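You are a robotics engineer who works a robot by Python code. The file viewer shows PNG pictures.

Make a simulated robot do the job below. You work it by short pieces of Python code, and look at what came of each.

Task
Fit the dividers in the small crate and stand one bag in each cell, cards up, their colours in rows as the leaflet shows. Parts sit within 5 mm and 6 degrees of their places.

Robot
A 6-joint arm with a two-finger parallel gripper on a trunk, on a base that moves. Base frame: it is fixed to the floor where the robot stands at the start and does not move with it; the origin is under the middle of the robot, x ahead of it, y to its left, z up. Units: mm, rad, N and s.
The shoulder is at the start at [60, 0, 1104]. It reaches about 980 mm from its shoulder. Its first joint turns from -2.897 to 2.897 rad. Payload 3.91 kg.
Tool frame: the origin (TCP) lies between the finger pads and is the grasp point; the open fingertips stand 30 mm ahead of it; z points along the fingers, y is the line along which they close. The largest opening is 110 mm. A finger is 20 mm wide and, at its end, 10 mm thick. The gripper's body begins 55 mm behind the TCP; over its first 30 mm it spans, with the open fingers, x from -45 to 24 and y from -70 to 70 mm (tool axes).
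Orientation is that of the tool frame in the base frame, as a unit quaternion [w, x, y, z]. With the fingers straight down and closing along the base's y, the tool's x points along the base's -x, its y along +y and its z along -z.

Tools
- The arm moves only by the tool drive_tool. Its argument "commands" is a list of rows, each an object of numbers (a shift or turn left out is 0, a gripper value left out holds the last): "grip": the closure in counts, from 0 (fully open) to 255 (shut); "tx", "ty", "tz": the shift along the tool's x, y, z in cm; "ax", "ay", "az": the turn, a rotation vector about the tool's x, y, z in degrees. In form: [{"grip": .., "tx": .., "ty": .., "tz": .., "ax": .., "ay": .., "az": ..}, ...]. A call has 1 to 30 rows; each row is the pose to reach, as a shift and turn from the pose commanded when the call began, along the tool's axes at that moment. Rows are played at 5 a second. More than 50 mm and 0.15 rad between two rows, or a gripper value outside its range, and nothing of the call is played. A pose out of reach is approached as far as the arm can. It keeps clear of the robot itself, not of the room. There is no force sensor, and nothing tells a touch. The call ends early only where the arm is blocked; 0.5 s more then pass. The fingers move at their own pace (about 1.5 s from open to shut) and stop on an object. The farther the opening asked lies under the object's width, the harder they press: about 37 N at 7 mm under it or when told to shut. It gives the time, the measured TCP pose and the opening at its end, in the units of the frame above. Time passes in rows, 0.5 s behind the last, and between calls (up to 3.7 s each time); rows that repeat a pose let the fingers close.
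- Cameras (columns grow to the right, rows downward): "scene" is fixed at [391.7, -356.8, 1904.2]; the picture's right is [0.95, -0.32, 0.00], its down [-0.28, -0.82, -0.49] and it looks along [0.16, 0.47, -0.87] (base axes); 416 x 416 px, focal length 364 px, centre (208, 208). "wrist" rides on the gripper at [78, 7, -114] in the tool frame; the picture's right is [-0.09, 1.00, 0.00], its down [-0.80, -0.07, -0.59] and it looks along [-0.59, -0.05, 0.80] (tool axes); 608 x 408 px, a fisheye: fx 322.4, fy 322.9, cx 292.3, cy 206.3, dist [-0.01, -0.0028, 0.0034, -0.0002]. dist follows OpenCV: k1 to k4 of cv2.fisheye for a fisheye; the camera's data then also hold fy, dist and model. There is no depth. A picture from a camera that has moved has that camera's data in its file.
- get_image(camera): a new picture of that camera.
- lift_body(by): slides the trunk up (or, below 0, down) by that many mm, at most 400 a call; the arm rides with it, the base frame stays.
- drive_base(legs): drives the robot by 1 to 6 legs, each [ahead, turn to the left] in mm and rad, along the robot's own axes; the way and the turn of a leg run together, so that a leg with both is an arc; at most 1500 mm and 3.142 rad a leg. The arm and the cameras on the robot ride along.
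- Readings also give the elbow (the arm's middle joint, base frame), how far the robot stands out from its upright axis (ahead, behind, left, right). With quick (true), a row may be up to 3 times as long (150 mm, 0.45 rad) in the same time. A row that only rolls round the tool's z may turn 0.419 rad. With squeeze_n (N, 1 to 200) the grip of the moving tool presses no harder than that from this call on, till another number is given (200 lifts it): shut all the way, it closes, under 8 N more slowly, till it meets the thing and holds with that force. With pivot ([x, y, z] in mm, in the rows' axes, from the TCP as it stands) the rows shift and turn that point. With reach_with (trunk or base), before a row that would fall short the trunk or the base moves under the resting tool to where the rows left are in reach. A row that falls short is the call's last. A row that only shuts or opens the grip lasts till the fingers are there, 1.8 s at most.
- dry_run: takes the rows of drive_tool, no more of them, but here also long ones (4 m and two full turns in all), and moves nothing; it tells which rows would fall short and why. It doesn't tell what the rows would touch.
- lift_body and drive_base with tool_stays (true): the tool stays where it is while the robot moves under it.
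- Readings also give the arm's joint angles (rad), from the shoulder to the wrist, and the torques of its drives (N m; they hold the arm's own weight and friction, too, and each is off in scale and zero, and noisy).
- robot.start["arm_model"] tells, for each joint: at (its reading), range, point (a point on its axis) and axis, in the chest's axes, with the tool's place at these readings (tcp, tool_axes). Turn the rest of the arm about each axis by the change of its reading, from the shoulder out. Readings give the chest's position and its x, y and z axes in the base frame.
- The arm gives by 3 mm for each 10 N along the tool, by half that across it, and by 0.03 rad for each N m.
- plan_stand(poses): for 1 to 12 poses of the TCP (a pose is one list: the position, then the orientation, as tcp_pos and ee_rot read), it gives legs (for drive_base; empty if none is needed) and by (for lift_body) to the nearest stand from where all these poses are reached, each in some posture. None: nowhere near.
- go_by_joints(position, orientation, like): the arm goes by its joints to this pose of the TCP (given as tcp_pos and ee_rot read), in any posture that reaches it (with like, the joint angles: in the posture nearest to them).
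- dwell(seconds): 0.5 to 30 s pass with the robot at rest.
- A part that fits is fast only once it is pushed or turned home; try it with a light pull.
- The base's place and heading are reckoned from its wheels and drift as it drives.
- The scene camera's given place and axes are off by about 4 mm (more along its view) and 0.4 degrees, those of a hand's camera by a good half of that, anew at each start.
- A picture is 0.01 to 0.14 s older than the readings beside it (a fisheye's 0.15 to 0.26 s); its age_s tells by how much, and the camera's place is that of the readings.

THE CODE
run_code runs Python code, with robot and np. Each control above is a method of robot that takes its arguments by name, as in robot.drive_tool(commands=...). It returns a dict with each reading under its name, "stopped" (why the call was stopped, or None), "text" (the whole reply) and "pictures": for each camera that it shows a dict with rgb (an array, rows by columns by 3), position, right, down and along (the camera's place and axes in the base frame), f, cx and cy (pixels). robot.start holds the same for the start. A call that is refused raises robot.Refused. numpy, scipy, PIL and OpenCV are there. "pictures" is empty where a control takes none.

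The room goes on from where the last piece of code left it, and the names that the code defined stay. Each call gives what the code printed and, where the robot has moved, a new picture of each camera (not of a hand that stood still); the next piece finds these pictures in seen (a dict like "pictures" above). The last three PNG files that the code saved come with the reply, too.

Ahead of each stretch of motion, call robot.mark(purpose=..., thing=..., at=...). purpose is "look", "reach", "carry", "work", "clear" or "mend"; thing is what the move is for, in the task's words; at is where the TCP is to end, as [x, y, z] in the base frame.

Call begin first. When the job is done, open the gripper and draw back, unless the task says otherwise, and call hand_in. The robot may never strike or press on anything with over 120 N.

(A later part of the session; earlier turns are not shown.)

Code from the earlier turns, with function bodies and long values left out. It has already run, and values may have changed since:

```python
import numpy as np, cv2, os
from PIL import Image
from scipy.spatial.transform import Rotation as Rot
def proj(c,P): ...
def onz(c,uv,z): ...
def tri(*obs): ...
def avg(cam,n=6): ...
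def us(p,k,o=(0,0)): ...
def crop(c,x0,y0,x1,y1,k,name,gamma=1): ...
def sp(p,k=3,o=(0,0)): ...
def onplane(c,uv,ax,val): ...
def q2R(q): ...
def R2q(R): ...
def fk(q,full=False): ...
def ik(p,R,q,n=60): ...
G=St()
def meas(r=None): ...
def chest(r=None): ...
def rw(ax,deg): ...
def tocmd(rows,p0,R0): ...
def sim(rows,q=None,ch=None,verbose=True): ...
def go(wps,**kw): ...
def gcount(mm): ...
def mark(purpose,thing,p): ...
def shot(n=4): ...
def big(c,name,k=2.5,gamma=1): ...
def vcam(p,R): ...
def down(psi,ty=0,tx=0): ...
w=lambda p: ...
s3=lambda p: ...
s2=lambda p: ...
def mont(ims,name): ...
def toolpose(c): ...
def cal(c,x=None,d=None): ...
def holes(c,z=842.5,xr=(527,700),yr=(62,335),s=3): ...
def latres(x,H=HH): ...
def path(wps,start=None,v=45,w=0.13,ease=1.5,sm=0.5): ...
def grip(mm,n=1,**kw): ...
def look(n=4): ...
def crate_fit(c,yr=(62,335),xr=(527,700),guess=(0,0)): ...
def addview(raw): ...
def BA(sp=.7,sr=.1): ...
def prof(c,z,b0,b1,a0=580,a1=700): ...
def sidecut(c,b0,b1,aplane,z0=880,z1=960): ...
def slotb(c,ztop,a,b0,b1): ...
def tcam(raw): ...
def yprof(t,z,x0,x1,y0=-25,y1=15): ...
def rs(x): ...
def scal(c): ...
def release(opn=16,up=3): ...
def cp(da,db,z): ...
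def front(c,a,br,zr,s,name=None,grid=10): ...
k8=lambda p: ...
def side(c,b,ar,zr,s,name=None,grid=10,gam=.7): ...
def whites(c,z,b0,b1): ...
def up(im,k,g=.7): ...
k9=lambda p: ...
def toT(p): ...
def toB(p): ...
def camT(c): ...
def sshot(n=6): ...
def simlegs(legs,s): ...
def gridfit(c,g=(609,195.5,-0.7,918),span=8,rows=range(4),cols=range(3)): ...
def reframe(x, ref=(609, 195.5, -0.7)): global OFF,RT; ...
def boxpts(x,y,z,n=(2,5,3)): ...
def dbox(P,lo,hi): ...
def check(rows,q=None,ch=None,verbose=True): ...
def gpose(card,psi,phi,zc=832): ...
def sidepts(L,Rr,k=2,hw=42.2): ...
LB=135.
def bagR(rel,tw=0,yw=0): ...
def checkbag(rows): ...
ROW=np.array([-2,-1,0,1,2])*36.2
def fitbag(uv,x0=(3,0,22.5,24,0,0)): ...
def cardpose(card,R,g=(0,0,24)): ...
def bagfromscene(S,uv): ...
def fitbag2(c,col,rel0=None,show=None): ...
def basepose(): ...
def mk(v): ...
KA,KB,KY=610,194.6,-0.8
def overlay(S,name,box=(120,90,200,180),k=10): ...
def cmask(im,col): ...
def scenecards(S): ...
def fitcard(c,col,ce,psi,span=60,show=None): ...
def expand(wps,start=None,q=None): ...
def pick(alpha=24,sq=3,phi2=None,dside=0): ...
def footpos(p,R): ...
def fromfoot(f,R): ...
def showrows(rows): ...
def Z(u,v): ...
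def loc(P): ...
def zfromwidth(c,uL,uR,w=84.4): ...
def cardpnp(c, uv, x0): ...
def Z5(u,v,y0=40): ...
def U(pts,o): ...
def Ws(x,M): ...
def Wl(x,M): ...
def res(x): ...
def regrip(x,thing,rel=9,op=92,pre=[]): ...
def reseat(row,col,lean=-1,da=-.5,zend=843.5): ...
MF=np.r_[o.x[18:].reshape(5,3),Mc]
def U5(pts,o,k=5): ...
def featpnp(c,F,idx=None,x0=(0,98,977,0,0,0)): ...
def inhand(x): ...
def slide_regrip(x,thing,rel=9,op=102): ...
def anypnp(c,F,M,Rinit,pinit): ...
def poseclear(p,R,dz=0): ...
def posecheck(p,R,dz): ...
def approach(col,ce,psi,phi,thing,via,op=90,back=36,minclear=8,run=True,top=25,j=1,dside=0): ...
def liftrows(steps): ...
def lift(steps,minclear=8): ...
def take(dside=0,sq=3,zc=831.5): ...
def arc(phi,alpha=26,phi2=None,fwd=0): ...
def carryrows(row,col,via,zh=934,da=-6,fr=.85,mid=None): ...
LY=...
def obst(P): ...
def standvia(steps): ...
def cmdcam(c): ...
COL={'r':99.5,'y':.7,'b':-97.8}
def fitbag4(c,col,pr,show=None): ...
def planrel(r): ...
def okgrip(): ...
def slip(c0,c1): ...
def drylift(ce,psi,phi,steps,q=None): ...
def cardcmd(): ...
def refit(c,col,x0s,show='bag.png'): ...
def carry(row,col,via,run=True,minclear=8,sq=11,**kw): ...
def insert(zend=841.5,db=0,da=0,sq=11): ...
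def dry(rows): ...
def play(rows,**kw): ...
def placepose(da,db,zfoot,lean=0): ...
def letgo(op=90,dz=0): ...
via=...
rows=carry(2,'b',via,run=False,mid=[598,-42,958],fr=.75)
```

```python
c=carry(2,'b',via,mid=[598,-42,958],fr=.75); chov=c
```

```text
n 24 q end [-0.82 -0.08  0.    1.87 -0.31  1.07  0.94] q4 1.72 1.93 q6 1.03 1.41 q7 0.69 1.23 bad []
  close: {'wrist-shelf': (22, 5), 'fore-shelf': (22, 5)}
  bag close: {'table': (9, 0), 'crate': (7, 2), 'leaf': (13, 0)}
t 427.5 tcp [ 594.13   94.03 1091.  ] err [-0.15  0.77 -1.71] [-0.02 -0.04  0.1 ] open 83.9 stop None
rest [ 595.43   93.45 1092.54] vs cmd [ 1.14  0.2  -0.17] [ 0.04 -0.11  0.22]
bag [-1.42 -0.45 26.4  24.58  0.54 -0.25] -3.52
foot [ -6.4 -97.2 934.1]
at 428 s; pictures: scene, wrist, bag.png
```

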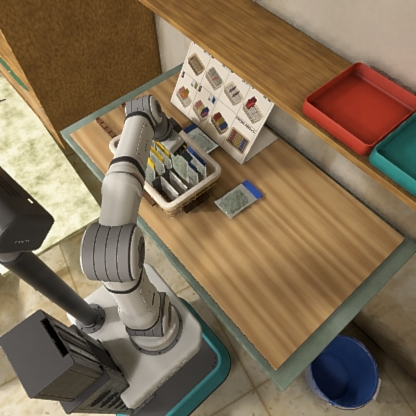

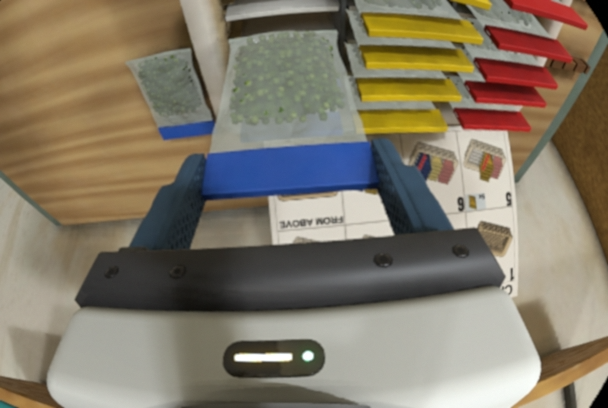

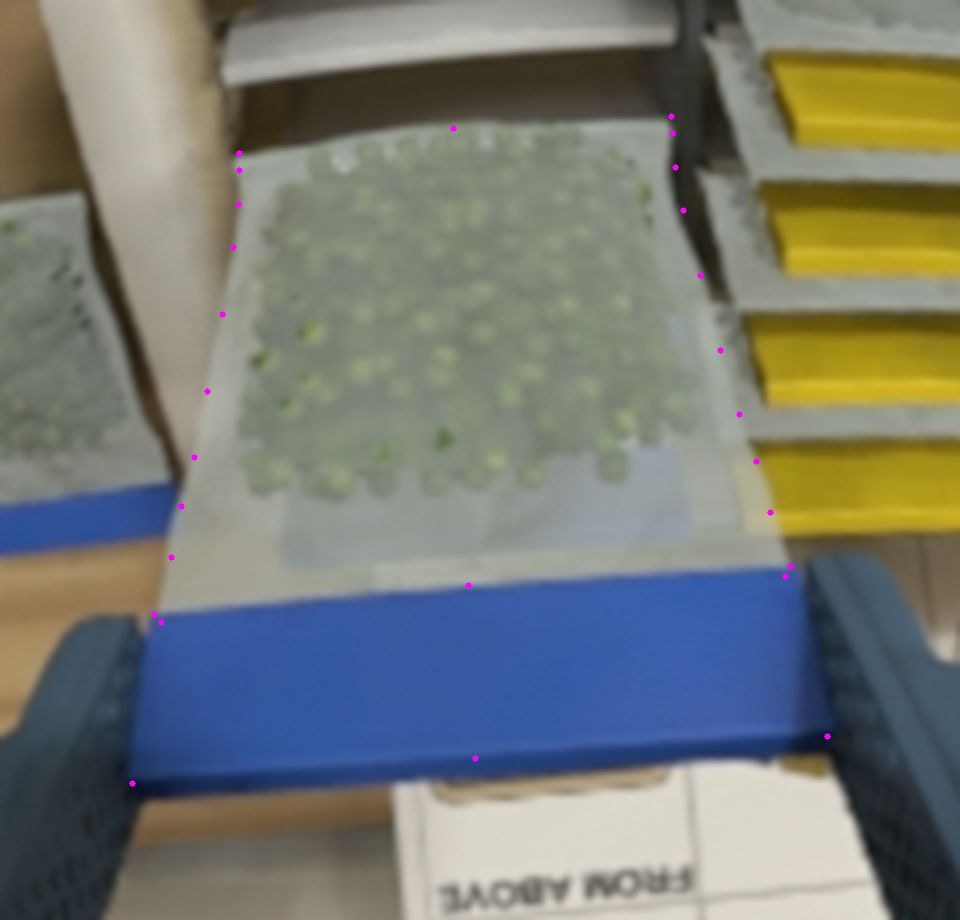

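```python
xb=G.xb2.copy(); xb[3]-=.3; G.bag=(xb[:3],bagR(*xb[3:]))
c=insert(zend=841.5); slip(chov,c)
Image.fromarray(up(c['rgb'][0:160,380:608],5,1.1)).save('m2.png')
```

```text
n 8 q end [-0.85 -0.04  0.    2.1  -0.45  0.8   1.12] q4 1.89 2.1 q6 0.8 1.05 q7 0.95 1.12 bad []
  close: {}
t 429.5 tcp [588.99  93.29 998.5 ] err [-1.5  -0.03 -1.04] [-0.02 -0.27  0.01] open 83.9 stop None
rest [589.37  91.36 997.84] vs cmd [-1.12 -1.96 -1.7 ] [ 0.07 -0.15  0.11]
slip px 0 0 0.84
at 430 s; pictures: scene, wrist, m1.png, m2.png
```

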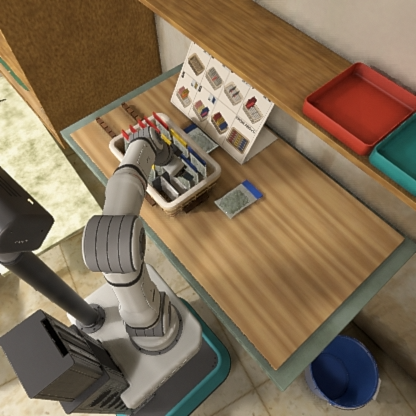

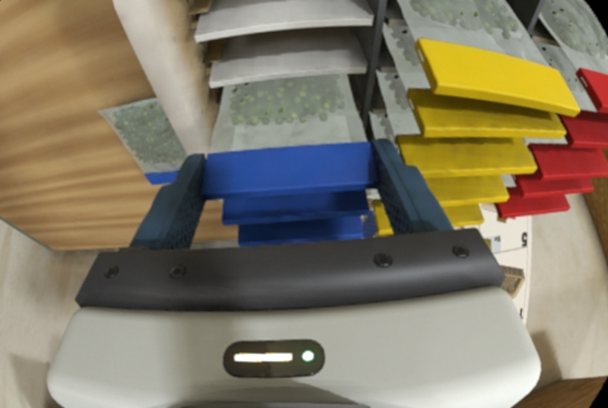

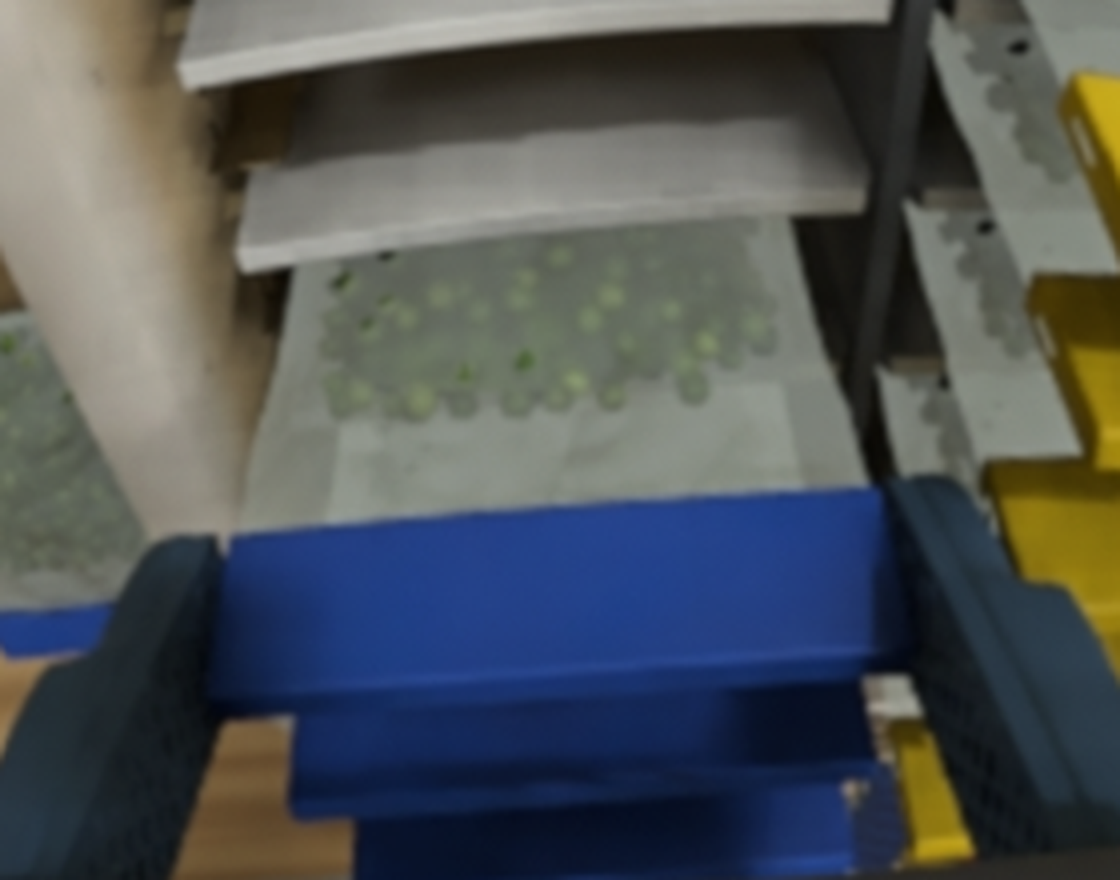

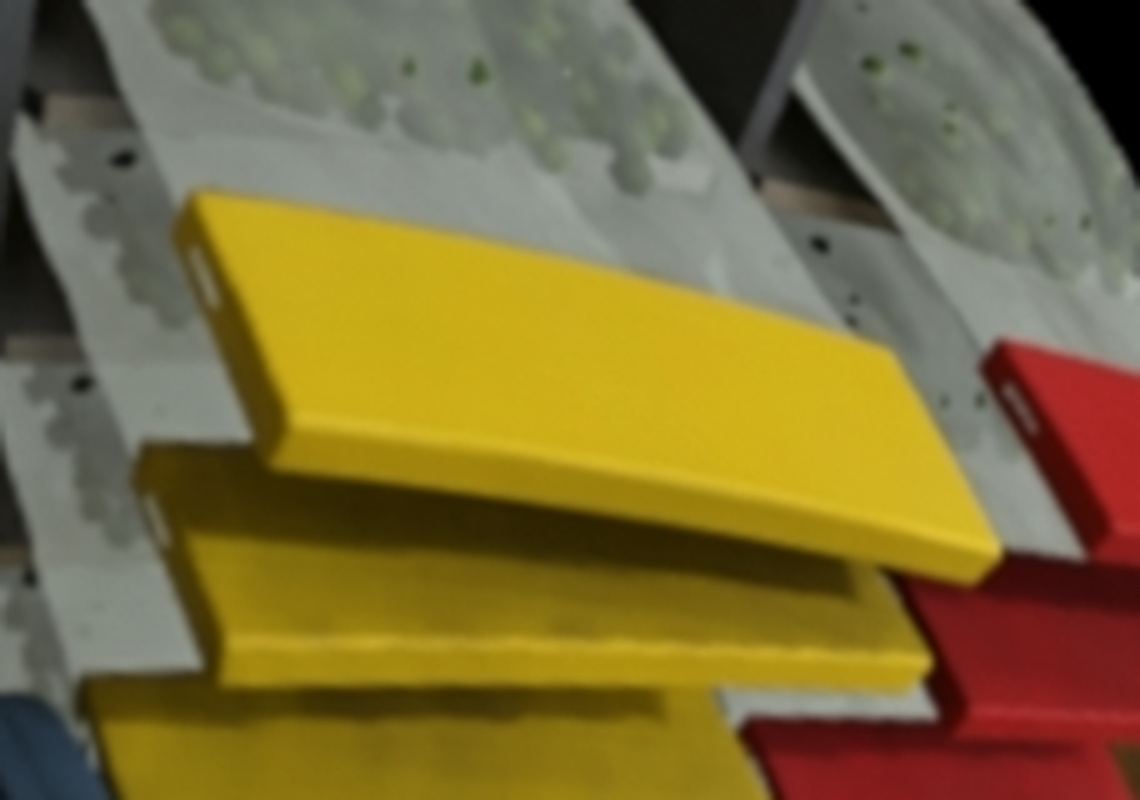

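```python
import inspect
letgo(89)
print(G.p, G.r['opening'])
print(MF)
F=U5([(408,66),(479,70),(290,417),(1002,550),(198,191),(890,348)],[380,0]) 
print(F)
```

```text
t 430.3 tcp [589.06  93.48 998.3 ] err [-1.43  0.16 -1.24] [-0.02 -0.27  0.01] open 88.7 stop None
[590.49  93.32 999.54] 88.7
[[ -9.23 -23.31 -64.09]
 [ -6.06 -30.65 -62.19]
 [ -7.03 -25.81 -49.  ]
 [ -3.89 -11.46 -38.71]
 [ -4.87  -3.02 -39.64]
 [ -2.   -42.2   13.3 ]
 [ -2.    42.2   13.3 ]
 [ -2.   -42.2  -13.3 ]
 [ -2.    42.2  -13.3 ]]
[[461.1  12.7]
 [475.3  13.5]
 [437.5  82.9]
 [579.9 109.5]
 [419.1  37.7]
 [557.5  69.1]]
at 430 s; pictures: scene, wrist
```

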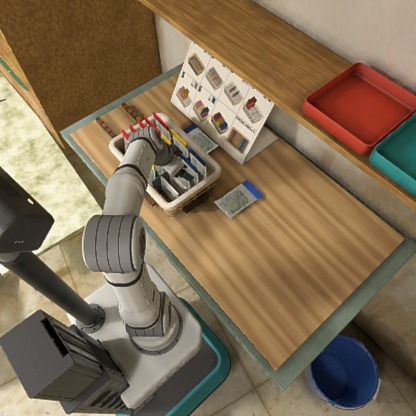

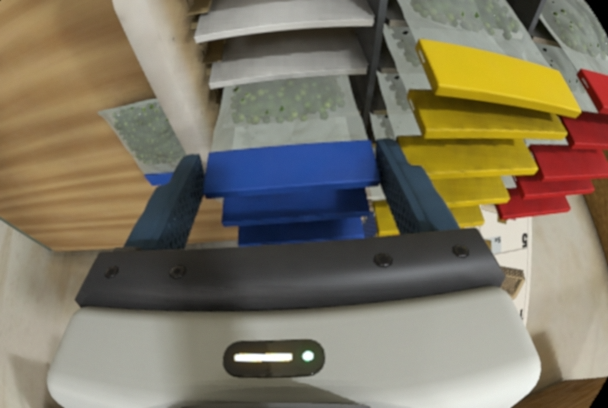

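```python
cc=cmdcam(c)
x=featpnp(cc,F,[3,4,5,6,7,8],(-65,-4,976,3,0,-5))
c2=look(4); cc2=cmdcam(c2)
im=up(c2['rgb'][0:160,380:608],5,1.0); Image.fromarray(im).save('m1.png')
print(proj(cc2,Ws(x,MF[[3,4,5,6,7,8]])))
```

```text
[-61.7  -0.2 972.5   5.5   2.8  -3.8] 0.31 foot [-74.2   7.2 838.3]
rest [589.38  91.43 997.6 ] vs cmd [-1.11 -1.89 -1.94] [ 0.06 -0.13  0.11]
[[461.4   12.81]
 [475.31  13.59]
 [437.62  82.89]
 [579.92 109.61]
 [418.79  37.69]
 [557.39  68.93]]
at 430 s; pictures: m1.png
```

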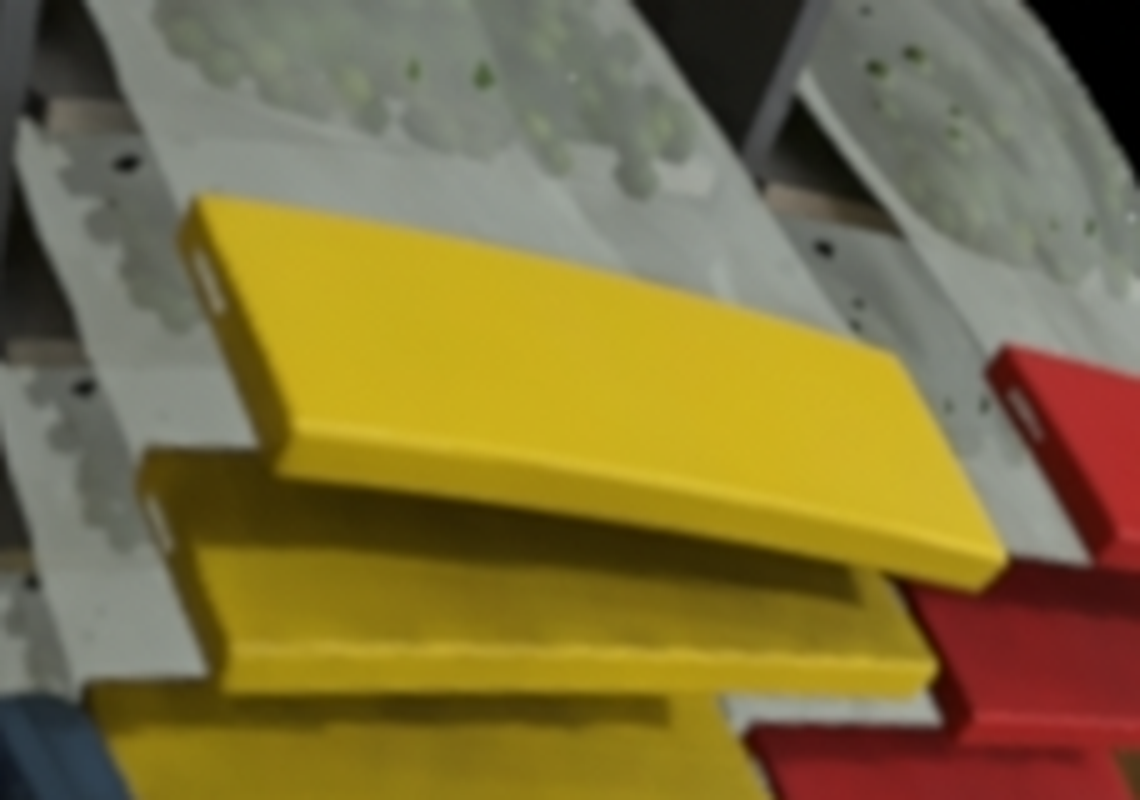

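```python
x=np.array([-64,-3,975.5,4.5,2,-4.5])
rel=9
Rb=rw('z',KY+x[5])@rw('y',x[3])@down(180); R=Rb@bagR(rel,0,0).T; p=cp(*x[:3])-R@np.array([0,0,22.])
print(p,np.degrees(Rot.from_matrix(R@G.R.T).as_rotvec()))
rows=path([dict(p=G.p+[-5,0,38],v=22),dict(p=(G.p+p)/2+[0,0,42],v=35),dict(p=p+[0,0,36],R=R,g=gcount(92),v=30),dict(p=p+[0,0,30],v=8)])
Qs,bad,best=check(rows); print(Qs[:,1].round(2),Qs[:,0].round(2)); print(dry(rows))
for r_ in rows: print(loc(r_[0]+r_[1][:,2]*30))
```

```text
[544.25 192.65 997.43] [-0.49 21.35 -4.74]
n 8 q end [-0.95  0.17  0.    1.73 -0.07  1.21  1.07] q4 1.72 2.08 q6 0.83 1.22 q7 1.07 1.17 bad []
  close: {}
[-0.05 -0.07 -0.05  0.    0.06  0.12  0.16  0.17] [-0.85 -0.86 -0.92 -0.97 -0.97 -0.96 -0.95 -0.95]
every row is in reach
[  -6.5 -100.7  983.3]
[  -9.7  -99.4 1004.1]
[ -19.2  -76.7 1012. ]
[ -31.3  -48.7 1012.3]
[ -42.9  -31.6 1008.9]
[ -54.6  -15.2 1005.6]
[ -62.9   -3.7 1001.3]
[-63.4  -3.  997.5]
at 430 s; pictures: scene, wrist
```

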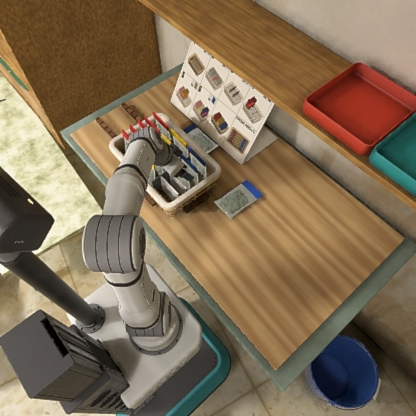

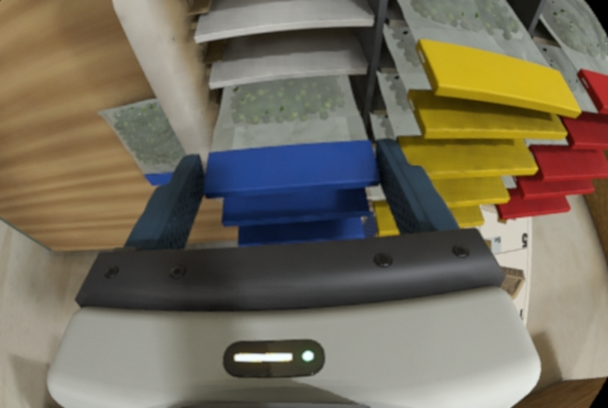

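```python
mark('mend','yellow bag in the nearest cell',p); play(rows)
c=look(4); cc=cmdcam(c)
Image.fromarray(up(c['rgb'][0:200,170:420],4,1.0)).save('m1.png')
print((proj(cc,Ws(x,MF))-[170,0])*4+2)
```

```text
t 432.6 tcp [ 544.8   192.14 1024.9 ] err [ 0.56 -0.51 -2.53] [-0.4  -0.39 -0.22] open 93.0 stop None
rest [ 543.21  192.27 1026.42] vs cmd [-1.04 -0.38 -1.02] [-0.14 -0.35 -0.07]
[[350.27 335.61]
 [311.53 359.68]
 [328.09 384.12]
 [409.65 420.34]
 [460.68 408.48]
 [163.3  634.77]
 [791.97 595.76]
 [200.28 528.94]
 [762.03 491.36]]
at 433 s; pictures: scene, wrist, m1.png
```

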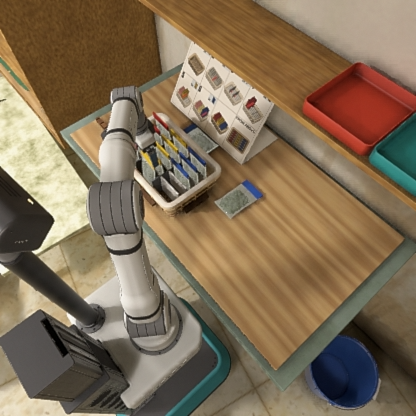

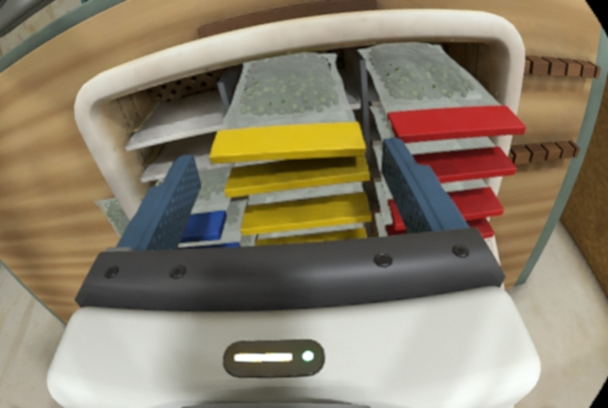

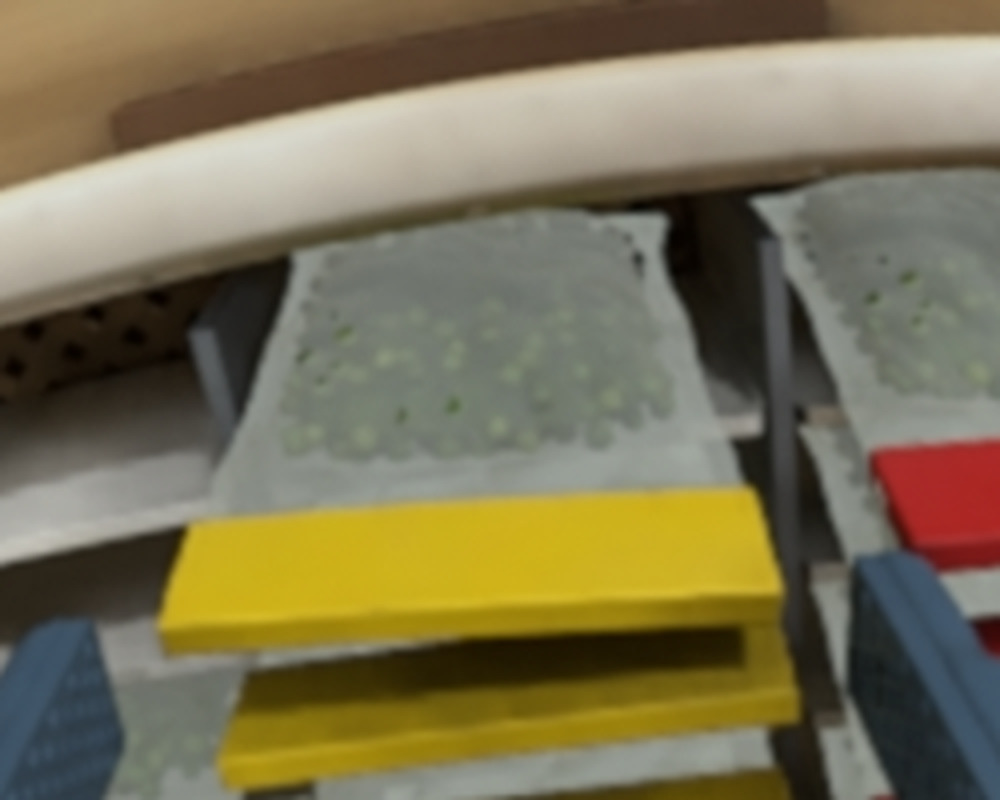

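```python
F=np.array([Z(*p_) for p_ in [(345,333),(304,355),(322,381),(402,415),(454,406),(161,628),(781,590),(188,523),(753,488)]])
x=featpnp(cc,F,None,x)
x2=featpnp(c,F,None,x)
# other cards for comparison
for nm,pts,x0 in [('y1',[(220,762),(796,688)],None),('r0',[(911,549),(873,452)],None)]:
    print(nm,[loc(onz(cc,Z(*p_),989)) for p_ in pts])
print('y0',[loc(onz(cc,Z(*p_),989)) for p_ in [(161,628),(781,590)]])
```

```text
[-64.2  -4.1 973.9   4.5   1.6  -5. ] 1.5 foot [-74.5   0.7 839.4]
[-65.2  -4.5 974.1   4.5   1.6  -5. ] 1.5 foot [-75.5   0.3 839.6]
y1 [array([-46.8, -43.5, 989. ]), array([-45.5,  39. , 989. ])]
r0 [array([-65.8,  55.4, 989. ]), array([-80.6,  50.3, 989. ])]
y0 [array([-70.4, -44.8, 989. ]), array([-61.8,  37.4, 989. ])]
at 433 s; pictures: none, as the robot has not moved
```

```python
xr=np.array([-64.3,-4.2,975.2,5.5,1.6,-5.0]); G.job=('y',0,'yellow bag in the nearest cell'); G.cell=(0,'y')
Rb=rw('z',KY+xr[5])@rw('y',xr[3])@down(180); G.bag=(np.array([0,0,22.]),bagR(9,0,0))
R=Rb@G.bag[1].T; p=cp(*xr[:3])-R@G.bag[0]
rows=path([dict(p=p+[0,0,5],R=R,v=16),dict(p=p,v=6)]); Qs,bad,best=check(rows); assert not bad
mark('mend',G.job[2],p); play(rows); r=grip(0,squeeze_n=10); print(r['opening'])
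c=look(4); cc=cmdcam(c)
Image.fromarray(up(c['rgb'][0:200,170:420],4,1.0)).save('m1.png')
print((proj(cc,Ws(xr,MF))-[170,0])*4+2)
```

```text
n 4 q end [-0.95  0.19  0.    1.78 -0.06  1.14  1.07] q4 1.74 1.78 q6 1.14 1.2 q7 1.07 1.07 bad []
  close: {}
t 434.0 tcp [543.71 190.75 994.9 ] err [-0.6  -0.69 -2.26] [-0.08 -0.19 -0.07] open 93.0 stop None
t 435.2 tcp [543.89 192.29 994.4 ] err [-0.42  0.85 -2.76] [-0.08 -0.19 -0.07] open 84.1 stop None
84.1
rest [545.33 191.66 995.09] vs cmd [ 1.02  0.22 -2.07] [ 0.06 -0.17 -0.16]
[[329.74 400.21]
 [286.47 427.75]
 [304.69 459.49]
 [397.45 503.67]
 [455.46 489.79]
 [115.81 775.83]
 [843.67 730.62]
 [159.42 638.31]
 [802.95 593.9 ]]
at 435 s; pictures: scene, wrist, m1.png
```

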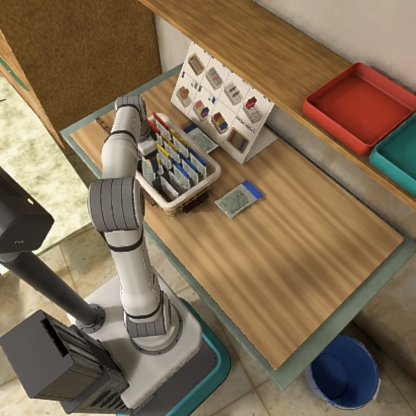

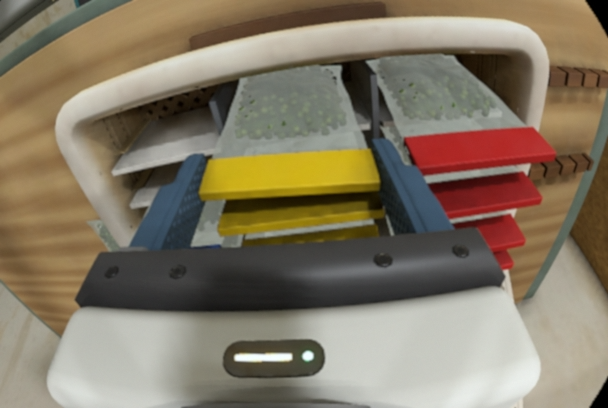

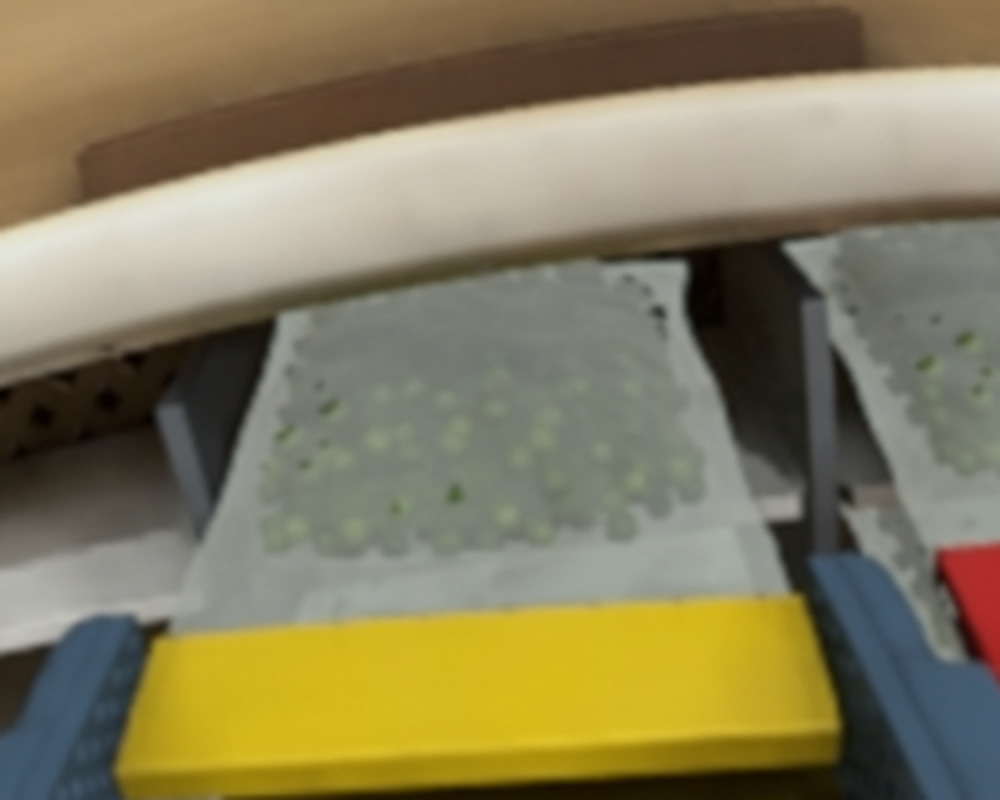

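```python
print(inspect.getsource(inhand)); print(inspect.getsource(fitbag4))
F=np.array([Z(*p_) for p_ in [(329,407),(286,434),(305,465),(398,506),(455,492),(117,768),(840,722),(155,640),(802,594)]])
x=featpnp(cc,F,None,xr)
```

```text
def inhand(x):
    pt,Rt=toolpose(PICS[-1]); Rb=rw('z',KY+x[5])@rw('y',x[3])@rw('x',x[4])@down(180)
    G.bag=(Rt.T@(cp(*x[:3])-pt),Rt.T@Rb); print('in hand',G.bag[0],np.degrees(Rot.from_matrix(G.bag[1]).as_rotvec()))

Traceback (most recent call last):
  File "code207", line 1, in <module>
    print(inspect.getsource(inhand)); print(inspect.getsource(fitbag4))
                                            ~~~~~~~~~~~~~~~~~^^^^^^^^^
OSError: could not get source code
at 435 s; pictures: none, as the robot has not moved
```

```python
F=np.array([Z(*p_) for p_ in [(329,407),(286,434),(305,465),(398,506),(455,492),(117,768),(840,722),(155,640),(802,594)]])
x=featpnp(cc,F,None,xr)
x2=featpnp(c,F,None,xr)
print(LB, loc(footpos(G.p,G.R)))
for l in (2,3):
  e,R=placepose(ROW[0]-3,COL['y'],841.5,l); print(e-G.p,np.degrees(Rot.from_matrix(R@G.R.T).as_rotvec()))
```

```text
[-64.5  -4.3 974.6   3.9   1.4  -5.2] 1.04 foot [-73.4  -0.3 839.9]
[-63.5  -4.1 973.7   3.9   1.4  -5.2] 1.04 foot [-72.4  -0.1 839.1]
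135.0 [-77.2  -3.1 840.8]
[-7.74 -0.03  1.02] [ 1.59 -3.6   4.88]
[-5.   -0.07  0.96] [ 1.65 -2.6   4.87]
at 435 s; pictures: none, as the robot has not moved
```

```python
reseat(0,'y',lean=2.8,da=-3,zend=841.3)
c=look(4); cc=cmdcam(c)
Image.fromarray(up(c['rgb'][0:200,170:420],4,1.0)).save('m1.png')
```

```text
t 436.5 tcp [538.15 191.14 996.5 ] err [-0.61 -0.23 -1.43] [-0.12 -0.52 -0.22] open 84.1 stop None
[0.36, -13.63, -1.25, -6.55, -0.16, -0.09, 0.0]
rest [537.42 191.3  996.63] vs cmd [-1.35 -0.07 -1.3 ] [ 0.   -0.35 -0.13]
at 437 s; pictures: scene, wrist, m1.png
```

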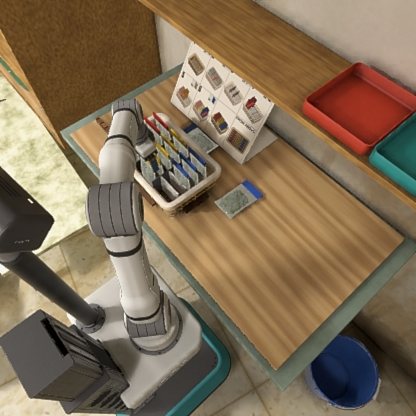

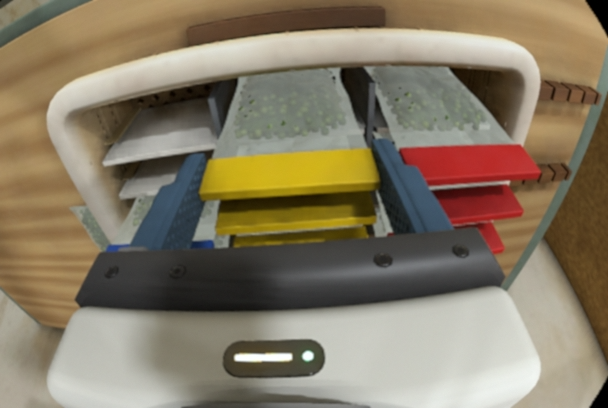

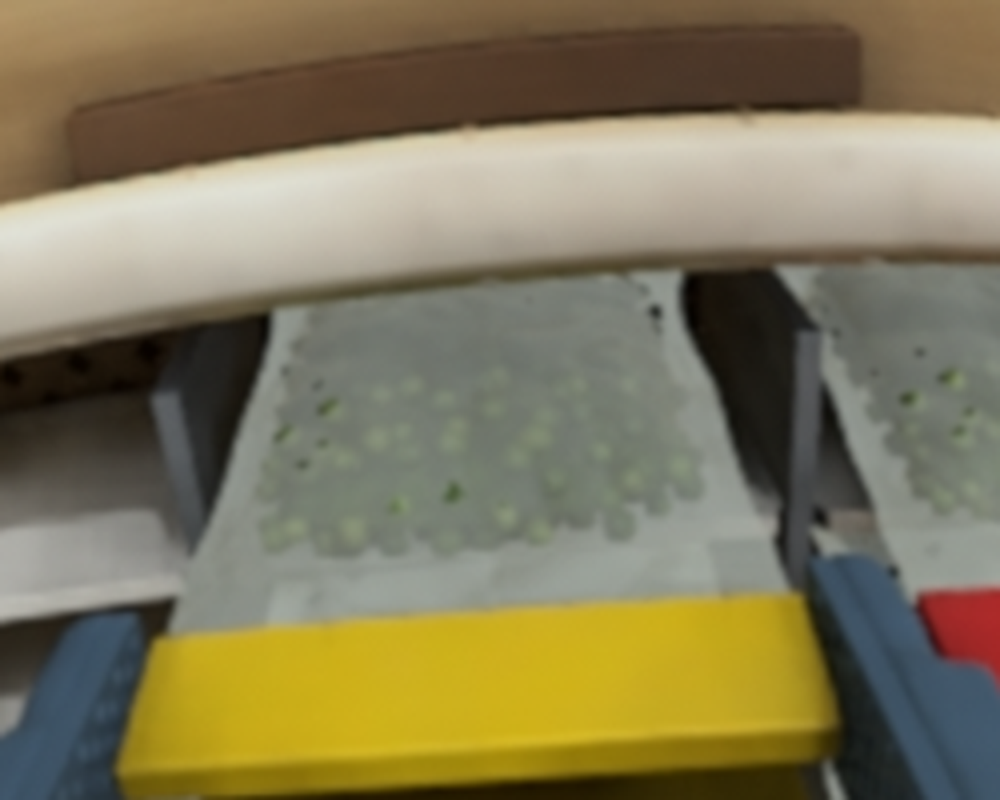

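```python
mark('clear',G.job[2],G.p+[0,0,45]); play([(G.p,G.R,gcount(89))]*2)
c=look(4); cc=cmdcam(c)
Image.fromarray(up(c['rgb'][0:230,170:420],4,1.0)).save('m1.png')
```

```text
t 437.3 tcp [538.15 191.14 996.2 ] err [-0.61 -0.23 -1.73] [-0.12 -0.52 -0.22] open 89.0 stop None
rest [537.43 191.31 996.34] vs cmd [-1.34 -0.06 -1.6 ] [ 0.01 -0.36 -0.14]
at 437 s; pictures: scene, wrist, m1.png
```

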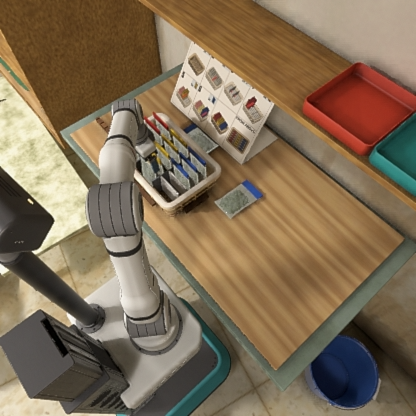

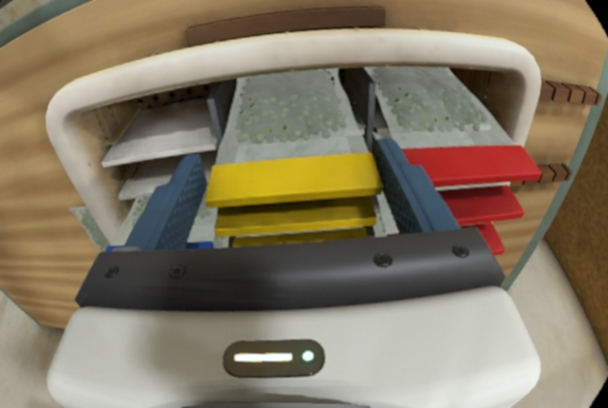

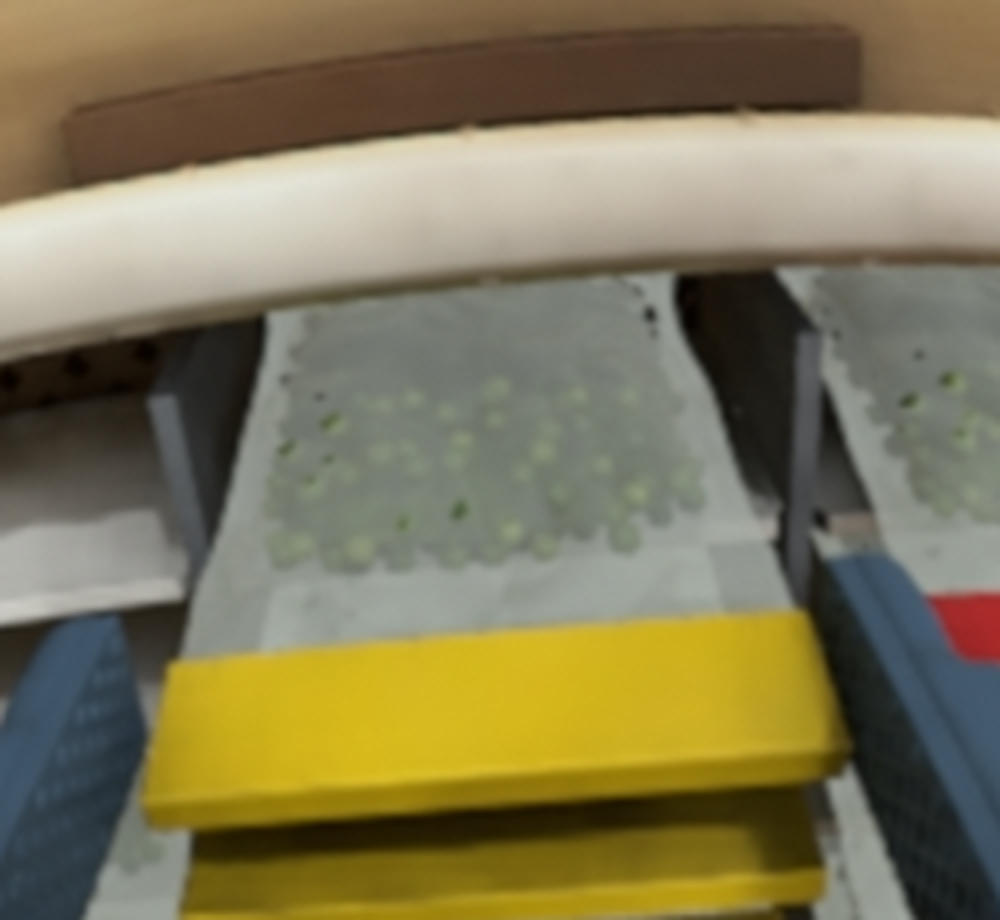

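```python
F=np.array([Z(*p_) for p_ in [(332,422),(286,449),(403,523),(460,509),(143,800),(850,746),(170,663),(805,612)]])
x=featpnp(cc,F,[0,1,3,4,5,6,7,8],xr)
print(loc(G.p),loc(G.p+G.R[:,2]*22), loc(G.p+G.R[:,2]*22+G.R[:,1]*44.5))
```

```text
[-64.3  -2.1 974.6   2.9   1.3  -0.6] 0.97 foot [-71.2   1.1 839.8]
[-71.2  -4.2 997.9] [-68.8  -3.5 976.1] [-68.7  40.9 977.5]
at 437 s; pictures: none, as the robot has not moved
```

```python
print(LY)
Sx=sshot(4); Image.fromarray(up(Sx['rgb'][90:230,160:280],7,.9)).save('m2.png')
```

```text
{'B3': (787.6, -58.6, 178), 'B1': (785, 298, 270)}
at 437 s; pictures: m2.png
```

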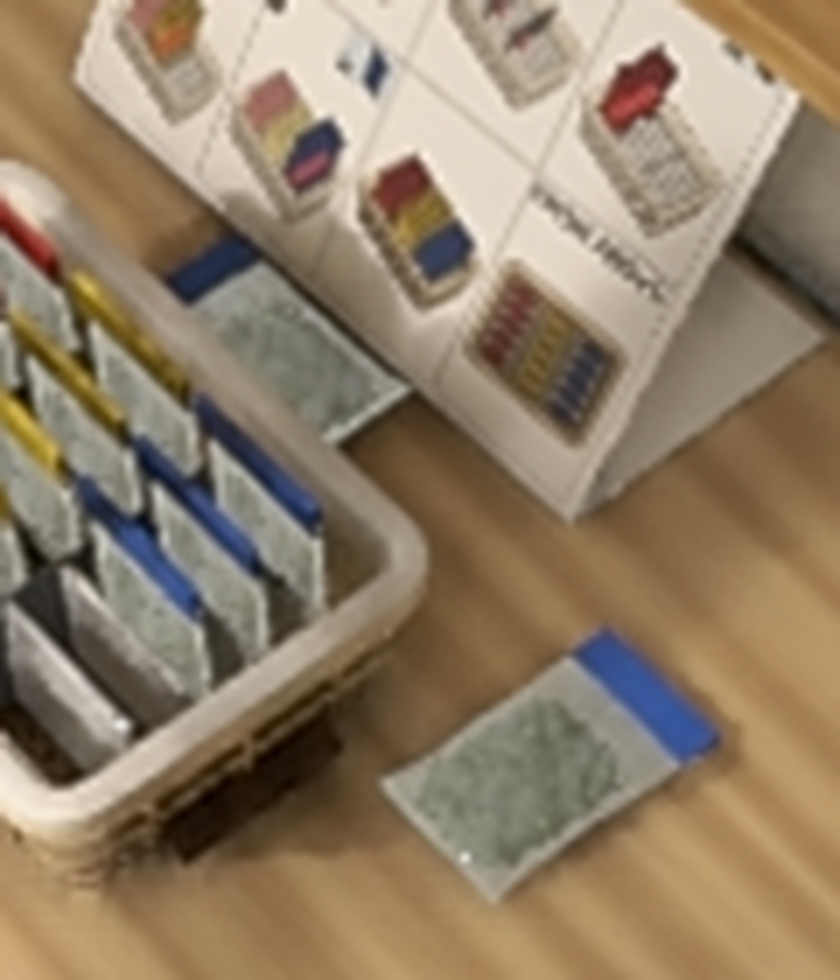

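```python
print(scenecards(Sx))
ly=LY.pop('B3')
via=[dict(p=G.p+[0,1.3,14],v=12),dict(p=G.p+[0,1.3,44],v=25),dict(p=G.p+[45,-45,54])]
for phi in (30,27):
    try:
        rows=approach('b',(782.3,-56.5),177.7,phi,'blue bag',via,op=96,top=16,j=0,run=False)
        for r_ in rows: print(r_[0].round(),r_[1][:,2].round(2))
        print(dry(rows)); break
    except AssertionError as e: print('fail',phi)
```

```text
[('r', [606.6, 29.0], np.float64(90.0), 1819), ('b', [787.3, -59.9], np.float64(177.7), 2125), ('b', [694.7, 175.8], np.float64(178.3), 1212), ('b', [655.6, 173.8], np.float64(177.0), 1300)]
n 16 q end [-0.19  0.78  0.    1.29  0.12  1.59  0.2 ] q4 1.17 1.82 q6 1.09 1.69 q7 0.2 1.01 bad []
  close: {'wrist-shelf': (-5, 8), 'fore-shelf': (-5, 8)}
  tips -1 zmax 1049.0
fail 30
n 16 q end [-0.2   0.74  0.    1.33  0.11  1.52  0.21] q4 1.23 1.82 q6 1.09 1.62 q7 0.21 1.01 bad []
  close: {'wrist-shelf': (-2, 8), 'fore-shelf': (-2, 8)}
  tips -1 zmax 1049.0
fail 27
at 437 s; pictures: none, as the robot has not moved
```

```python
via=[dict(p=G.p+[0,1.3,12],v=12),dict(p=G.p+[0,1.3,44],v=28),dict(p=G.p+[20,-45,52]),dict(p=[660,-25,1038],R=down(178.5,13)),dict(p=[745,-54,975],R=down(177.7,22))]
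phi=30
try:
    rows=approach('b',(782.3,-56.5),177.7,phi,'blue bag',via,op=96,top=16,j=0,run=False)
    for r_ in rows: print(r_[0].round(),r_[1][:,2].round(2))
    print(dry(rows))
except AssertionError as e: print('fail',phi)
```

```text
n 17 q end [-0.19  0.78  0.    1.29  0.12  1.59  0.2 ] q4 1.17 1.82 q6 1.09 1.7 q7 0.2 1.01 bad []
  close: {'wrist-shelf': (-32, 9), 'fore-shelf': (-32, 9)}
  tips 21 zmax 1049.0
fail 30
at 437 s; pictures: none, as the robot has not moved
```

```python
via=[dict(p=G.p+[0,1.3,12],v=12),dict(p=G.p+[0,1.3,44],v=28),dict(p=G.p+[20,-45,52]),dict(p=[625,-45,1025],R=down(178.5,6)),dict(p=[700,-56,935],R=down(177.7,12))]
phi=30
try:
    rows=approach('b',(782.3,-56.5),177.7,phi,'blue bag',via,op=96,top=16,j=0,run=False)
    for r_ in rows: print(r_[0].round(),r_[1][:,2].round(2))
    print(dry(rows))
except AssertionError as e: print('fail',phi)
```

```text
n 18 q end [-0.19  0.78  0.    1.29  0.12  1.59  0.2 ] q4 1.17 1.89 q6 1.09 1.69 q7 0.2 1.01 bad []
  close: {'fore-shelf': (24, 12)}
  tips 15 zmax 1048.0
[ 539.  192. 1003.] [ 0.11  0.03 -0.99]
[ 539.  193. 1022.] [ 0.11  0.03 -0.99]
[ 544.  181. 1043.] [ 0.11  0.03 -0.99]
[ 559.  144. 1048.] [ 0.1   0.03 -0.99]
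[ 574.  103. 1044.] [ 0.06  0.02 -1.  ]
[ 588.   63. 1039.] [ 0.02  0.02 -1.  ]
[ 602.   22. 1034.] [-0.03  0.01 -1.  ]
[ 616.  -18. 1028.] [-0.07  0.01 -1.  ]
[ 635.  -45. 1013.] [-0.12  0.   -0.99]
[662. -50. 981.] [-0.16  0.01 -0.99]
[690. -54. 948.] [-0.19  0.01 -0.98]
[726. -56. 929.] [-0.28  0.01 -0.96]
[768. -57. 918.] [-0.39  0.02 -0.92]
[804. -58. 907.] [-0.48  0.02 -0.88]
[811. -58. 894.] [-0.5   0.02 -0.87]
[811. -58. 892.] [-0.5   0.02 -0.87]
every row is in reach
at 437 s; pictures: scene, wrist
```

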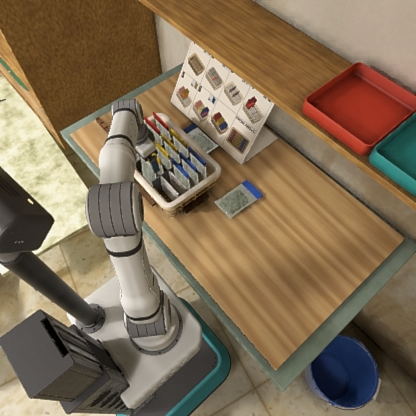

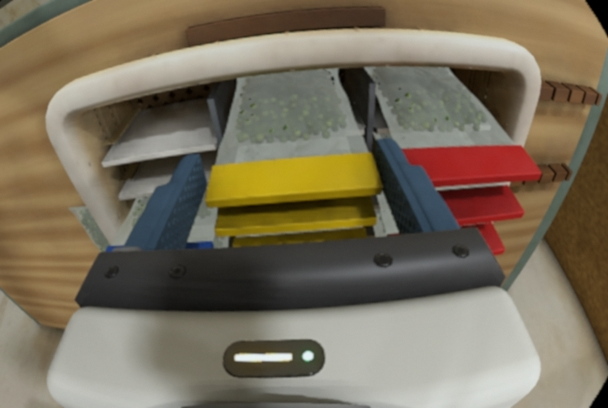

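```python
c=approach('b',(782.3,-56.5),177.7,30,'blue bag',via,op=96,top=16,j=0)
Sx=sshot(4); Image.fromarray(up(Sx['rgb'][95:200,110:215],9,.9)).save('m2.png')
```

```text
n 18 q end [-0.19  0.78  0.    1.29  0.12  1.59  0.2 ] q4 1.17 1.89 q6 1.09 1.69 q7 0.2 1.01 bad []
  close: {'fore-shelf': (24, 12)}
  tips 15 zmax 1048.0
t 441.2 tcp [809.78 -57.63 891.1 ] err [-0.95  0.01 -0.68] [-0.37 -0.27  0.21] open 96.0 stop None
rest [810.58 -57.73 892.54] vs cmd [-0.15 -0.08  0.76] [-0.17 -0.21  0.05]
card [783.08 -56.92 177.64   0.98] -3.8 moved [ 0.78 -0.42]
at 441 s; pictures: scene, wrist, card.png, m2.png
```

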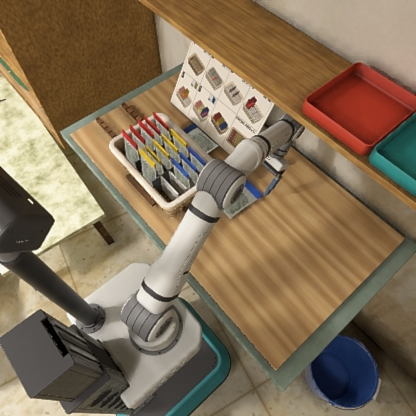

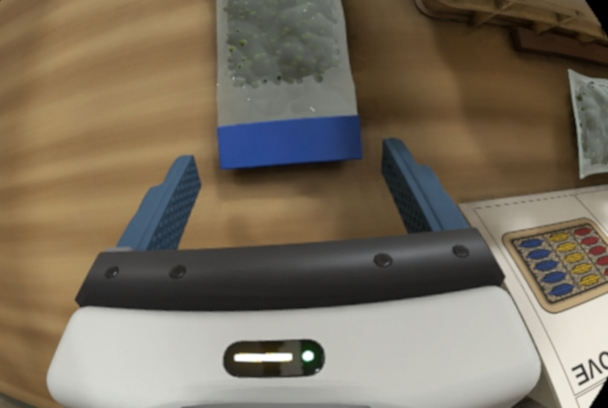

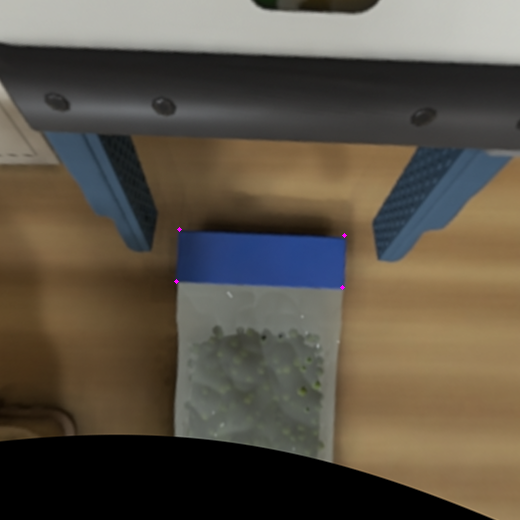

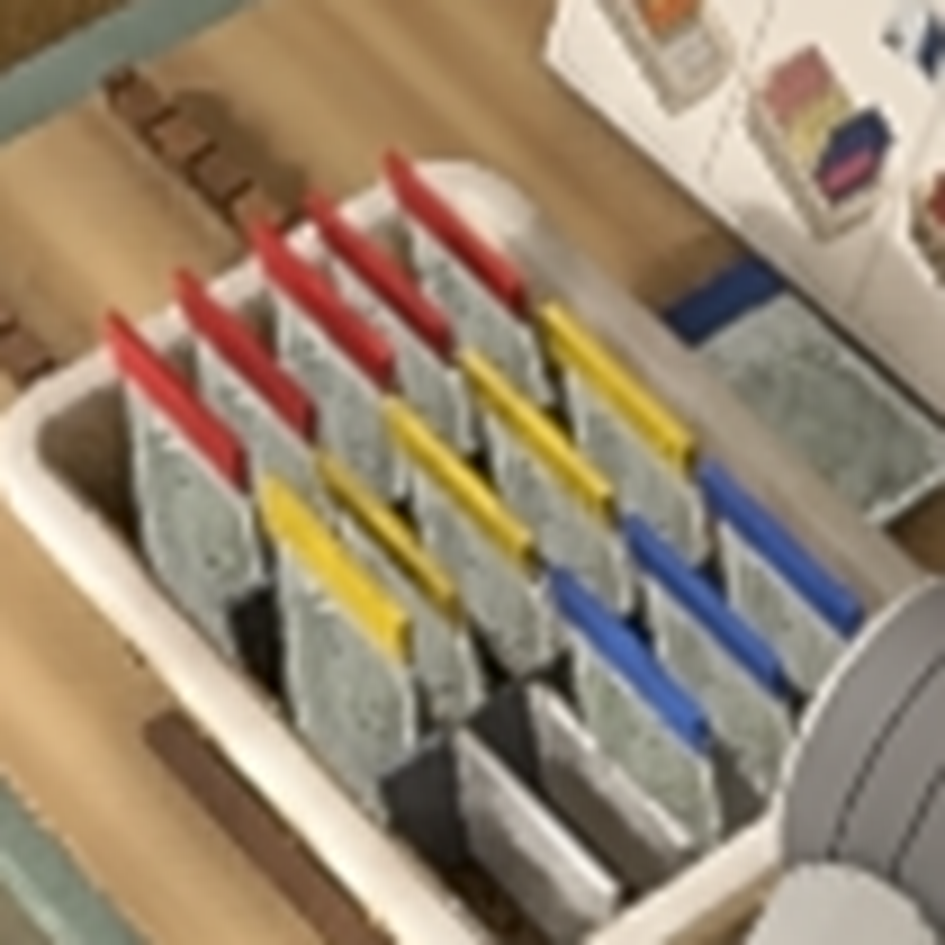

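```python
take(dside=0,zc=831.3)
c=lift(arc(30,27))
```

```text
card [783.32 -56.85 177.59   0.97] -3.81 moved [0.24 0.06]
n 4 q end [-0.19  0.78  0.    1.29  0.12  1.58  0.21] q4 1.2 1.29 q6 1.58 1.66 q7 0.21 0.21 bad []
  close: {}
t 442.5 tcp [794.38 -57.06 862.7 ] err [0.65 0.23 0.42] [-0.12 -0.24 -0.11] open 96.0 stop None
t 444.4 tcp [794.81 -56.8  862.6 ] err [1.08 0.49 0.32] [-0.01 -0.26 -0.14] open 84.2 stop None
n 6 q end [-0.2   0.68  0.    1.29  0.12  1.68  0.22] q4 1.28 1.29 q6 1.6 1.68 q7 0.21 0.22 bad []
  close: {'fore-shelf': (22, 5)}
t 446.1 tcp [779.66 -56.97 923.  ] err [ 0.63 -0.3  -0.57] [-0.01 -0.26 -0.14] open 84.6 stop None
rest [780.08 -57.38 922.7 ] vs cmd [ 1.05 -0.71 -0.87] [ 0.08 -0.17 -0.12]
bag [ 0.38  0.02 27.   27.95  0.45  0.14] -3.64
at 446 s; pictures: scene, wrist, bag.png
```

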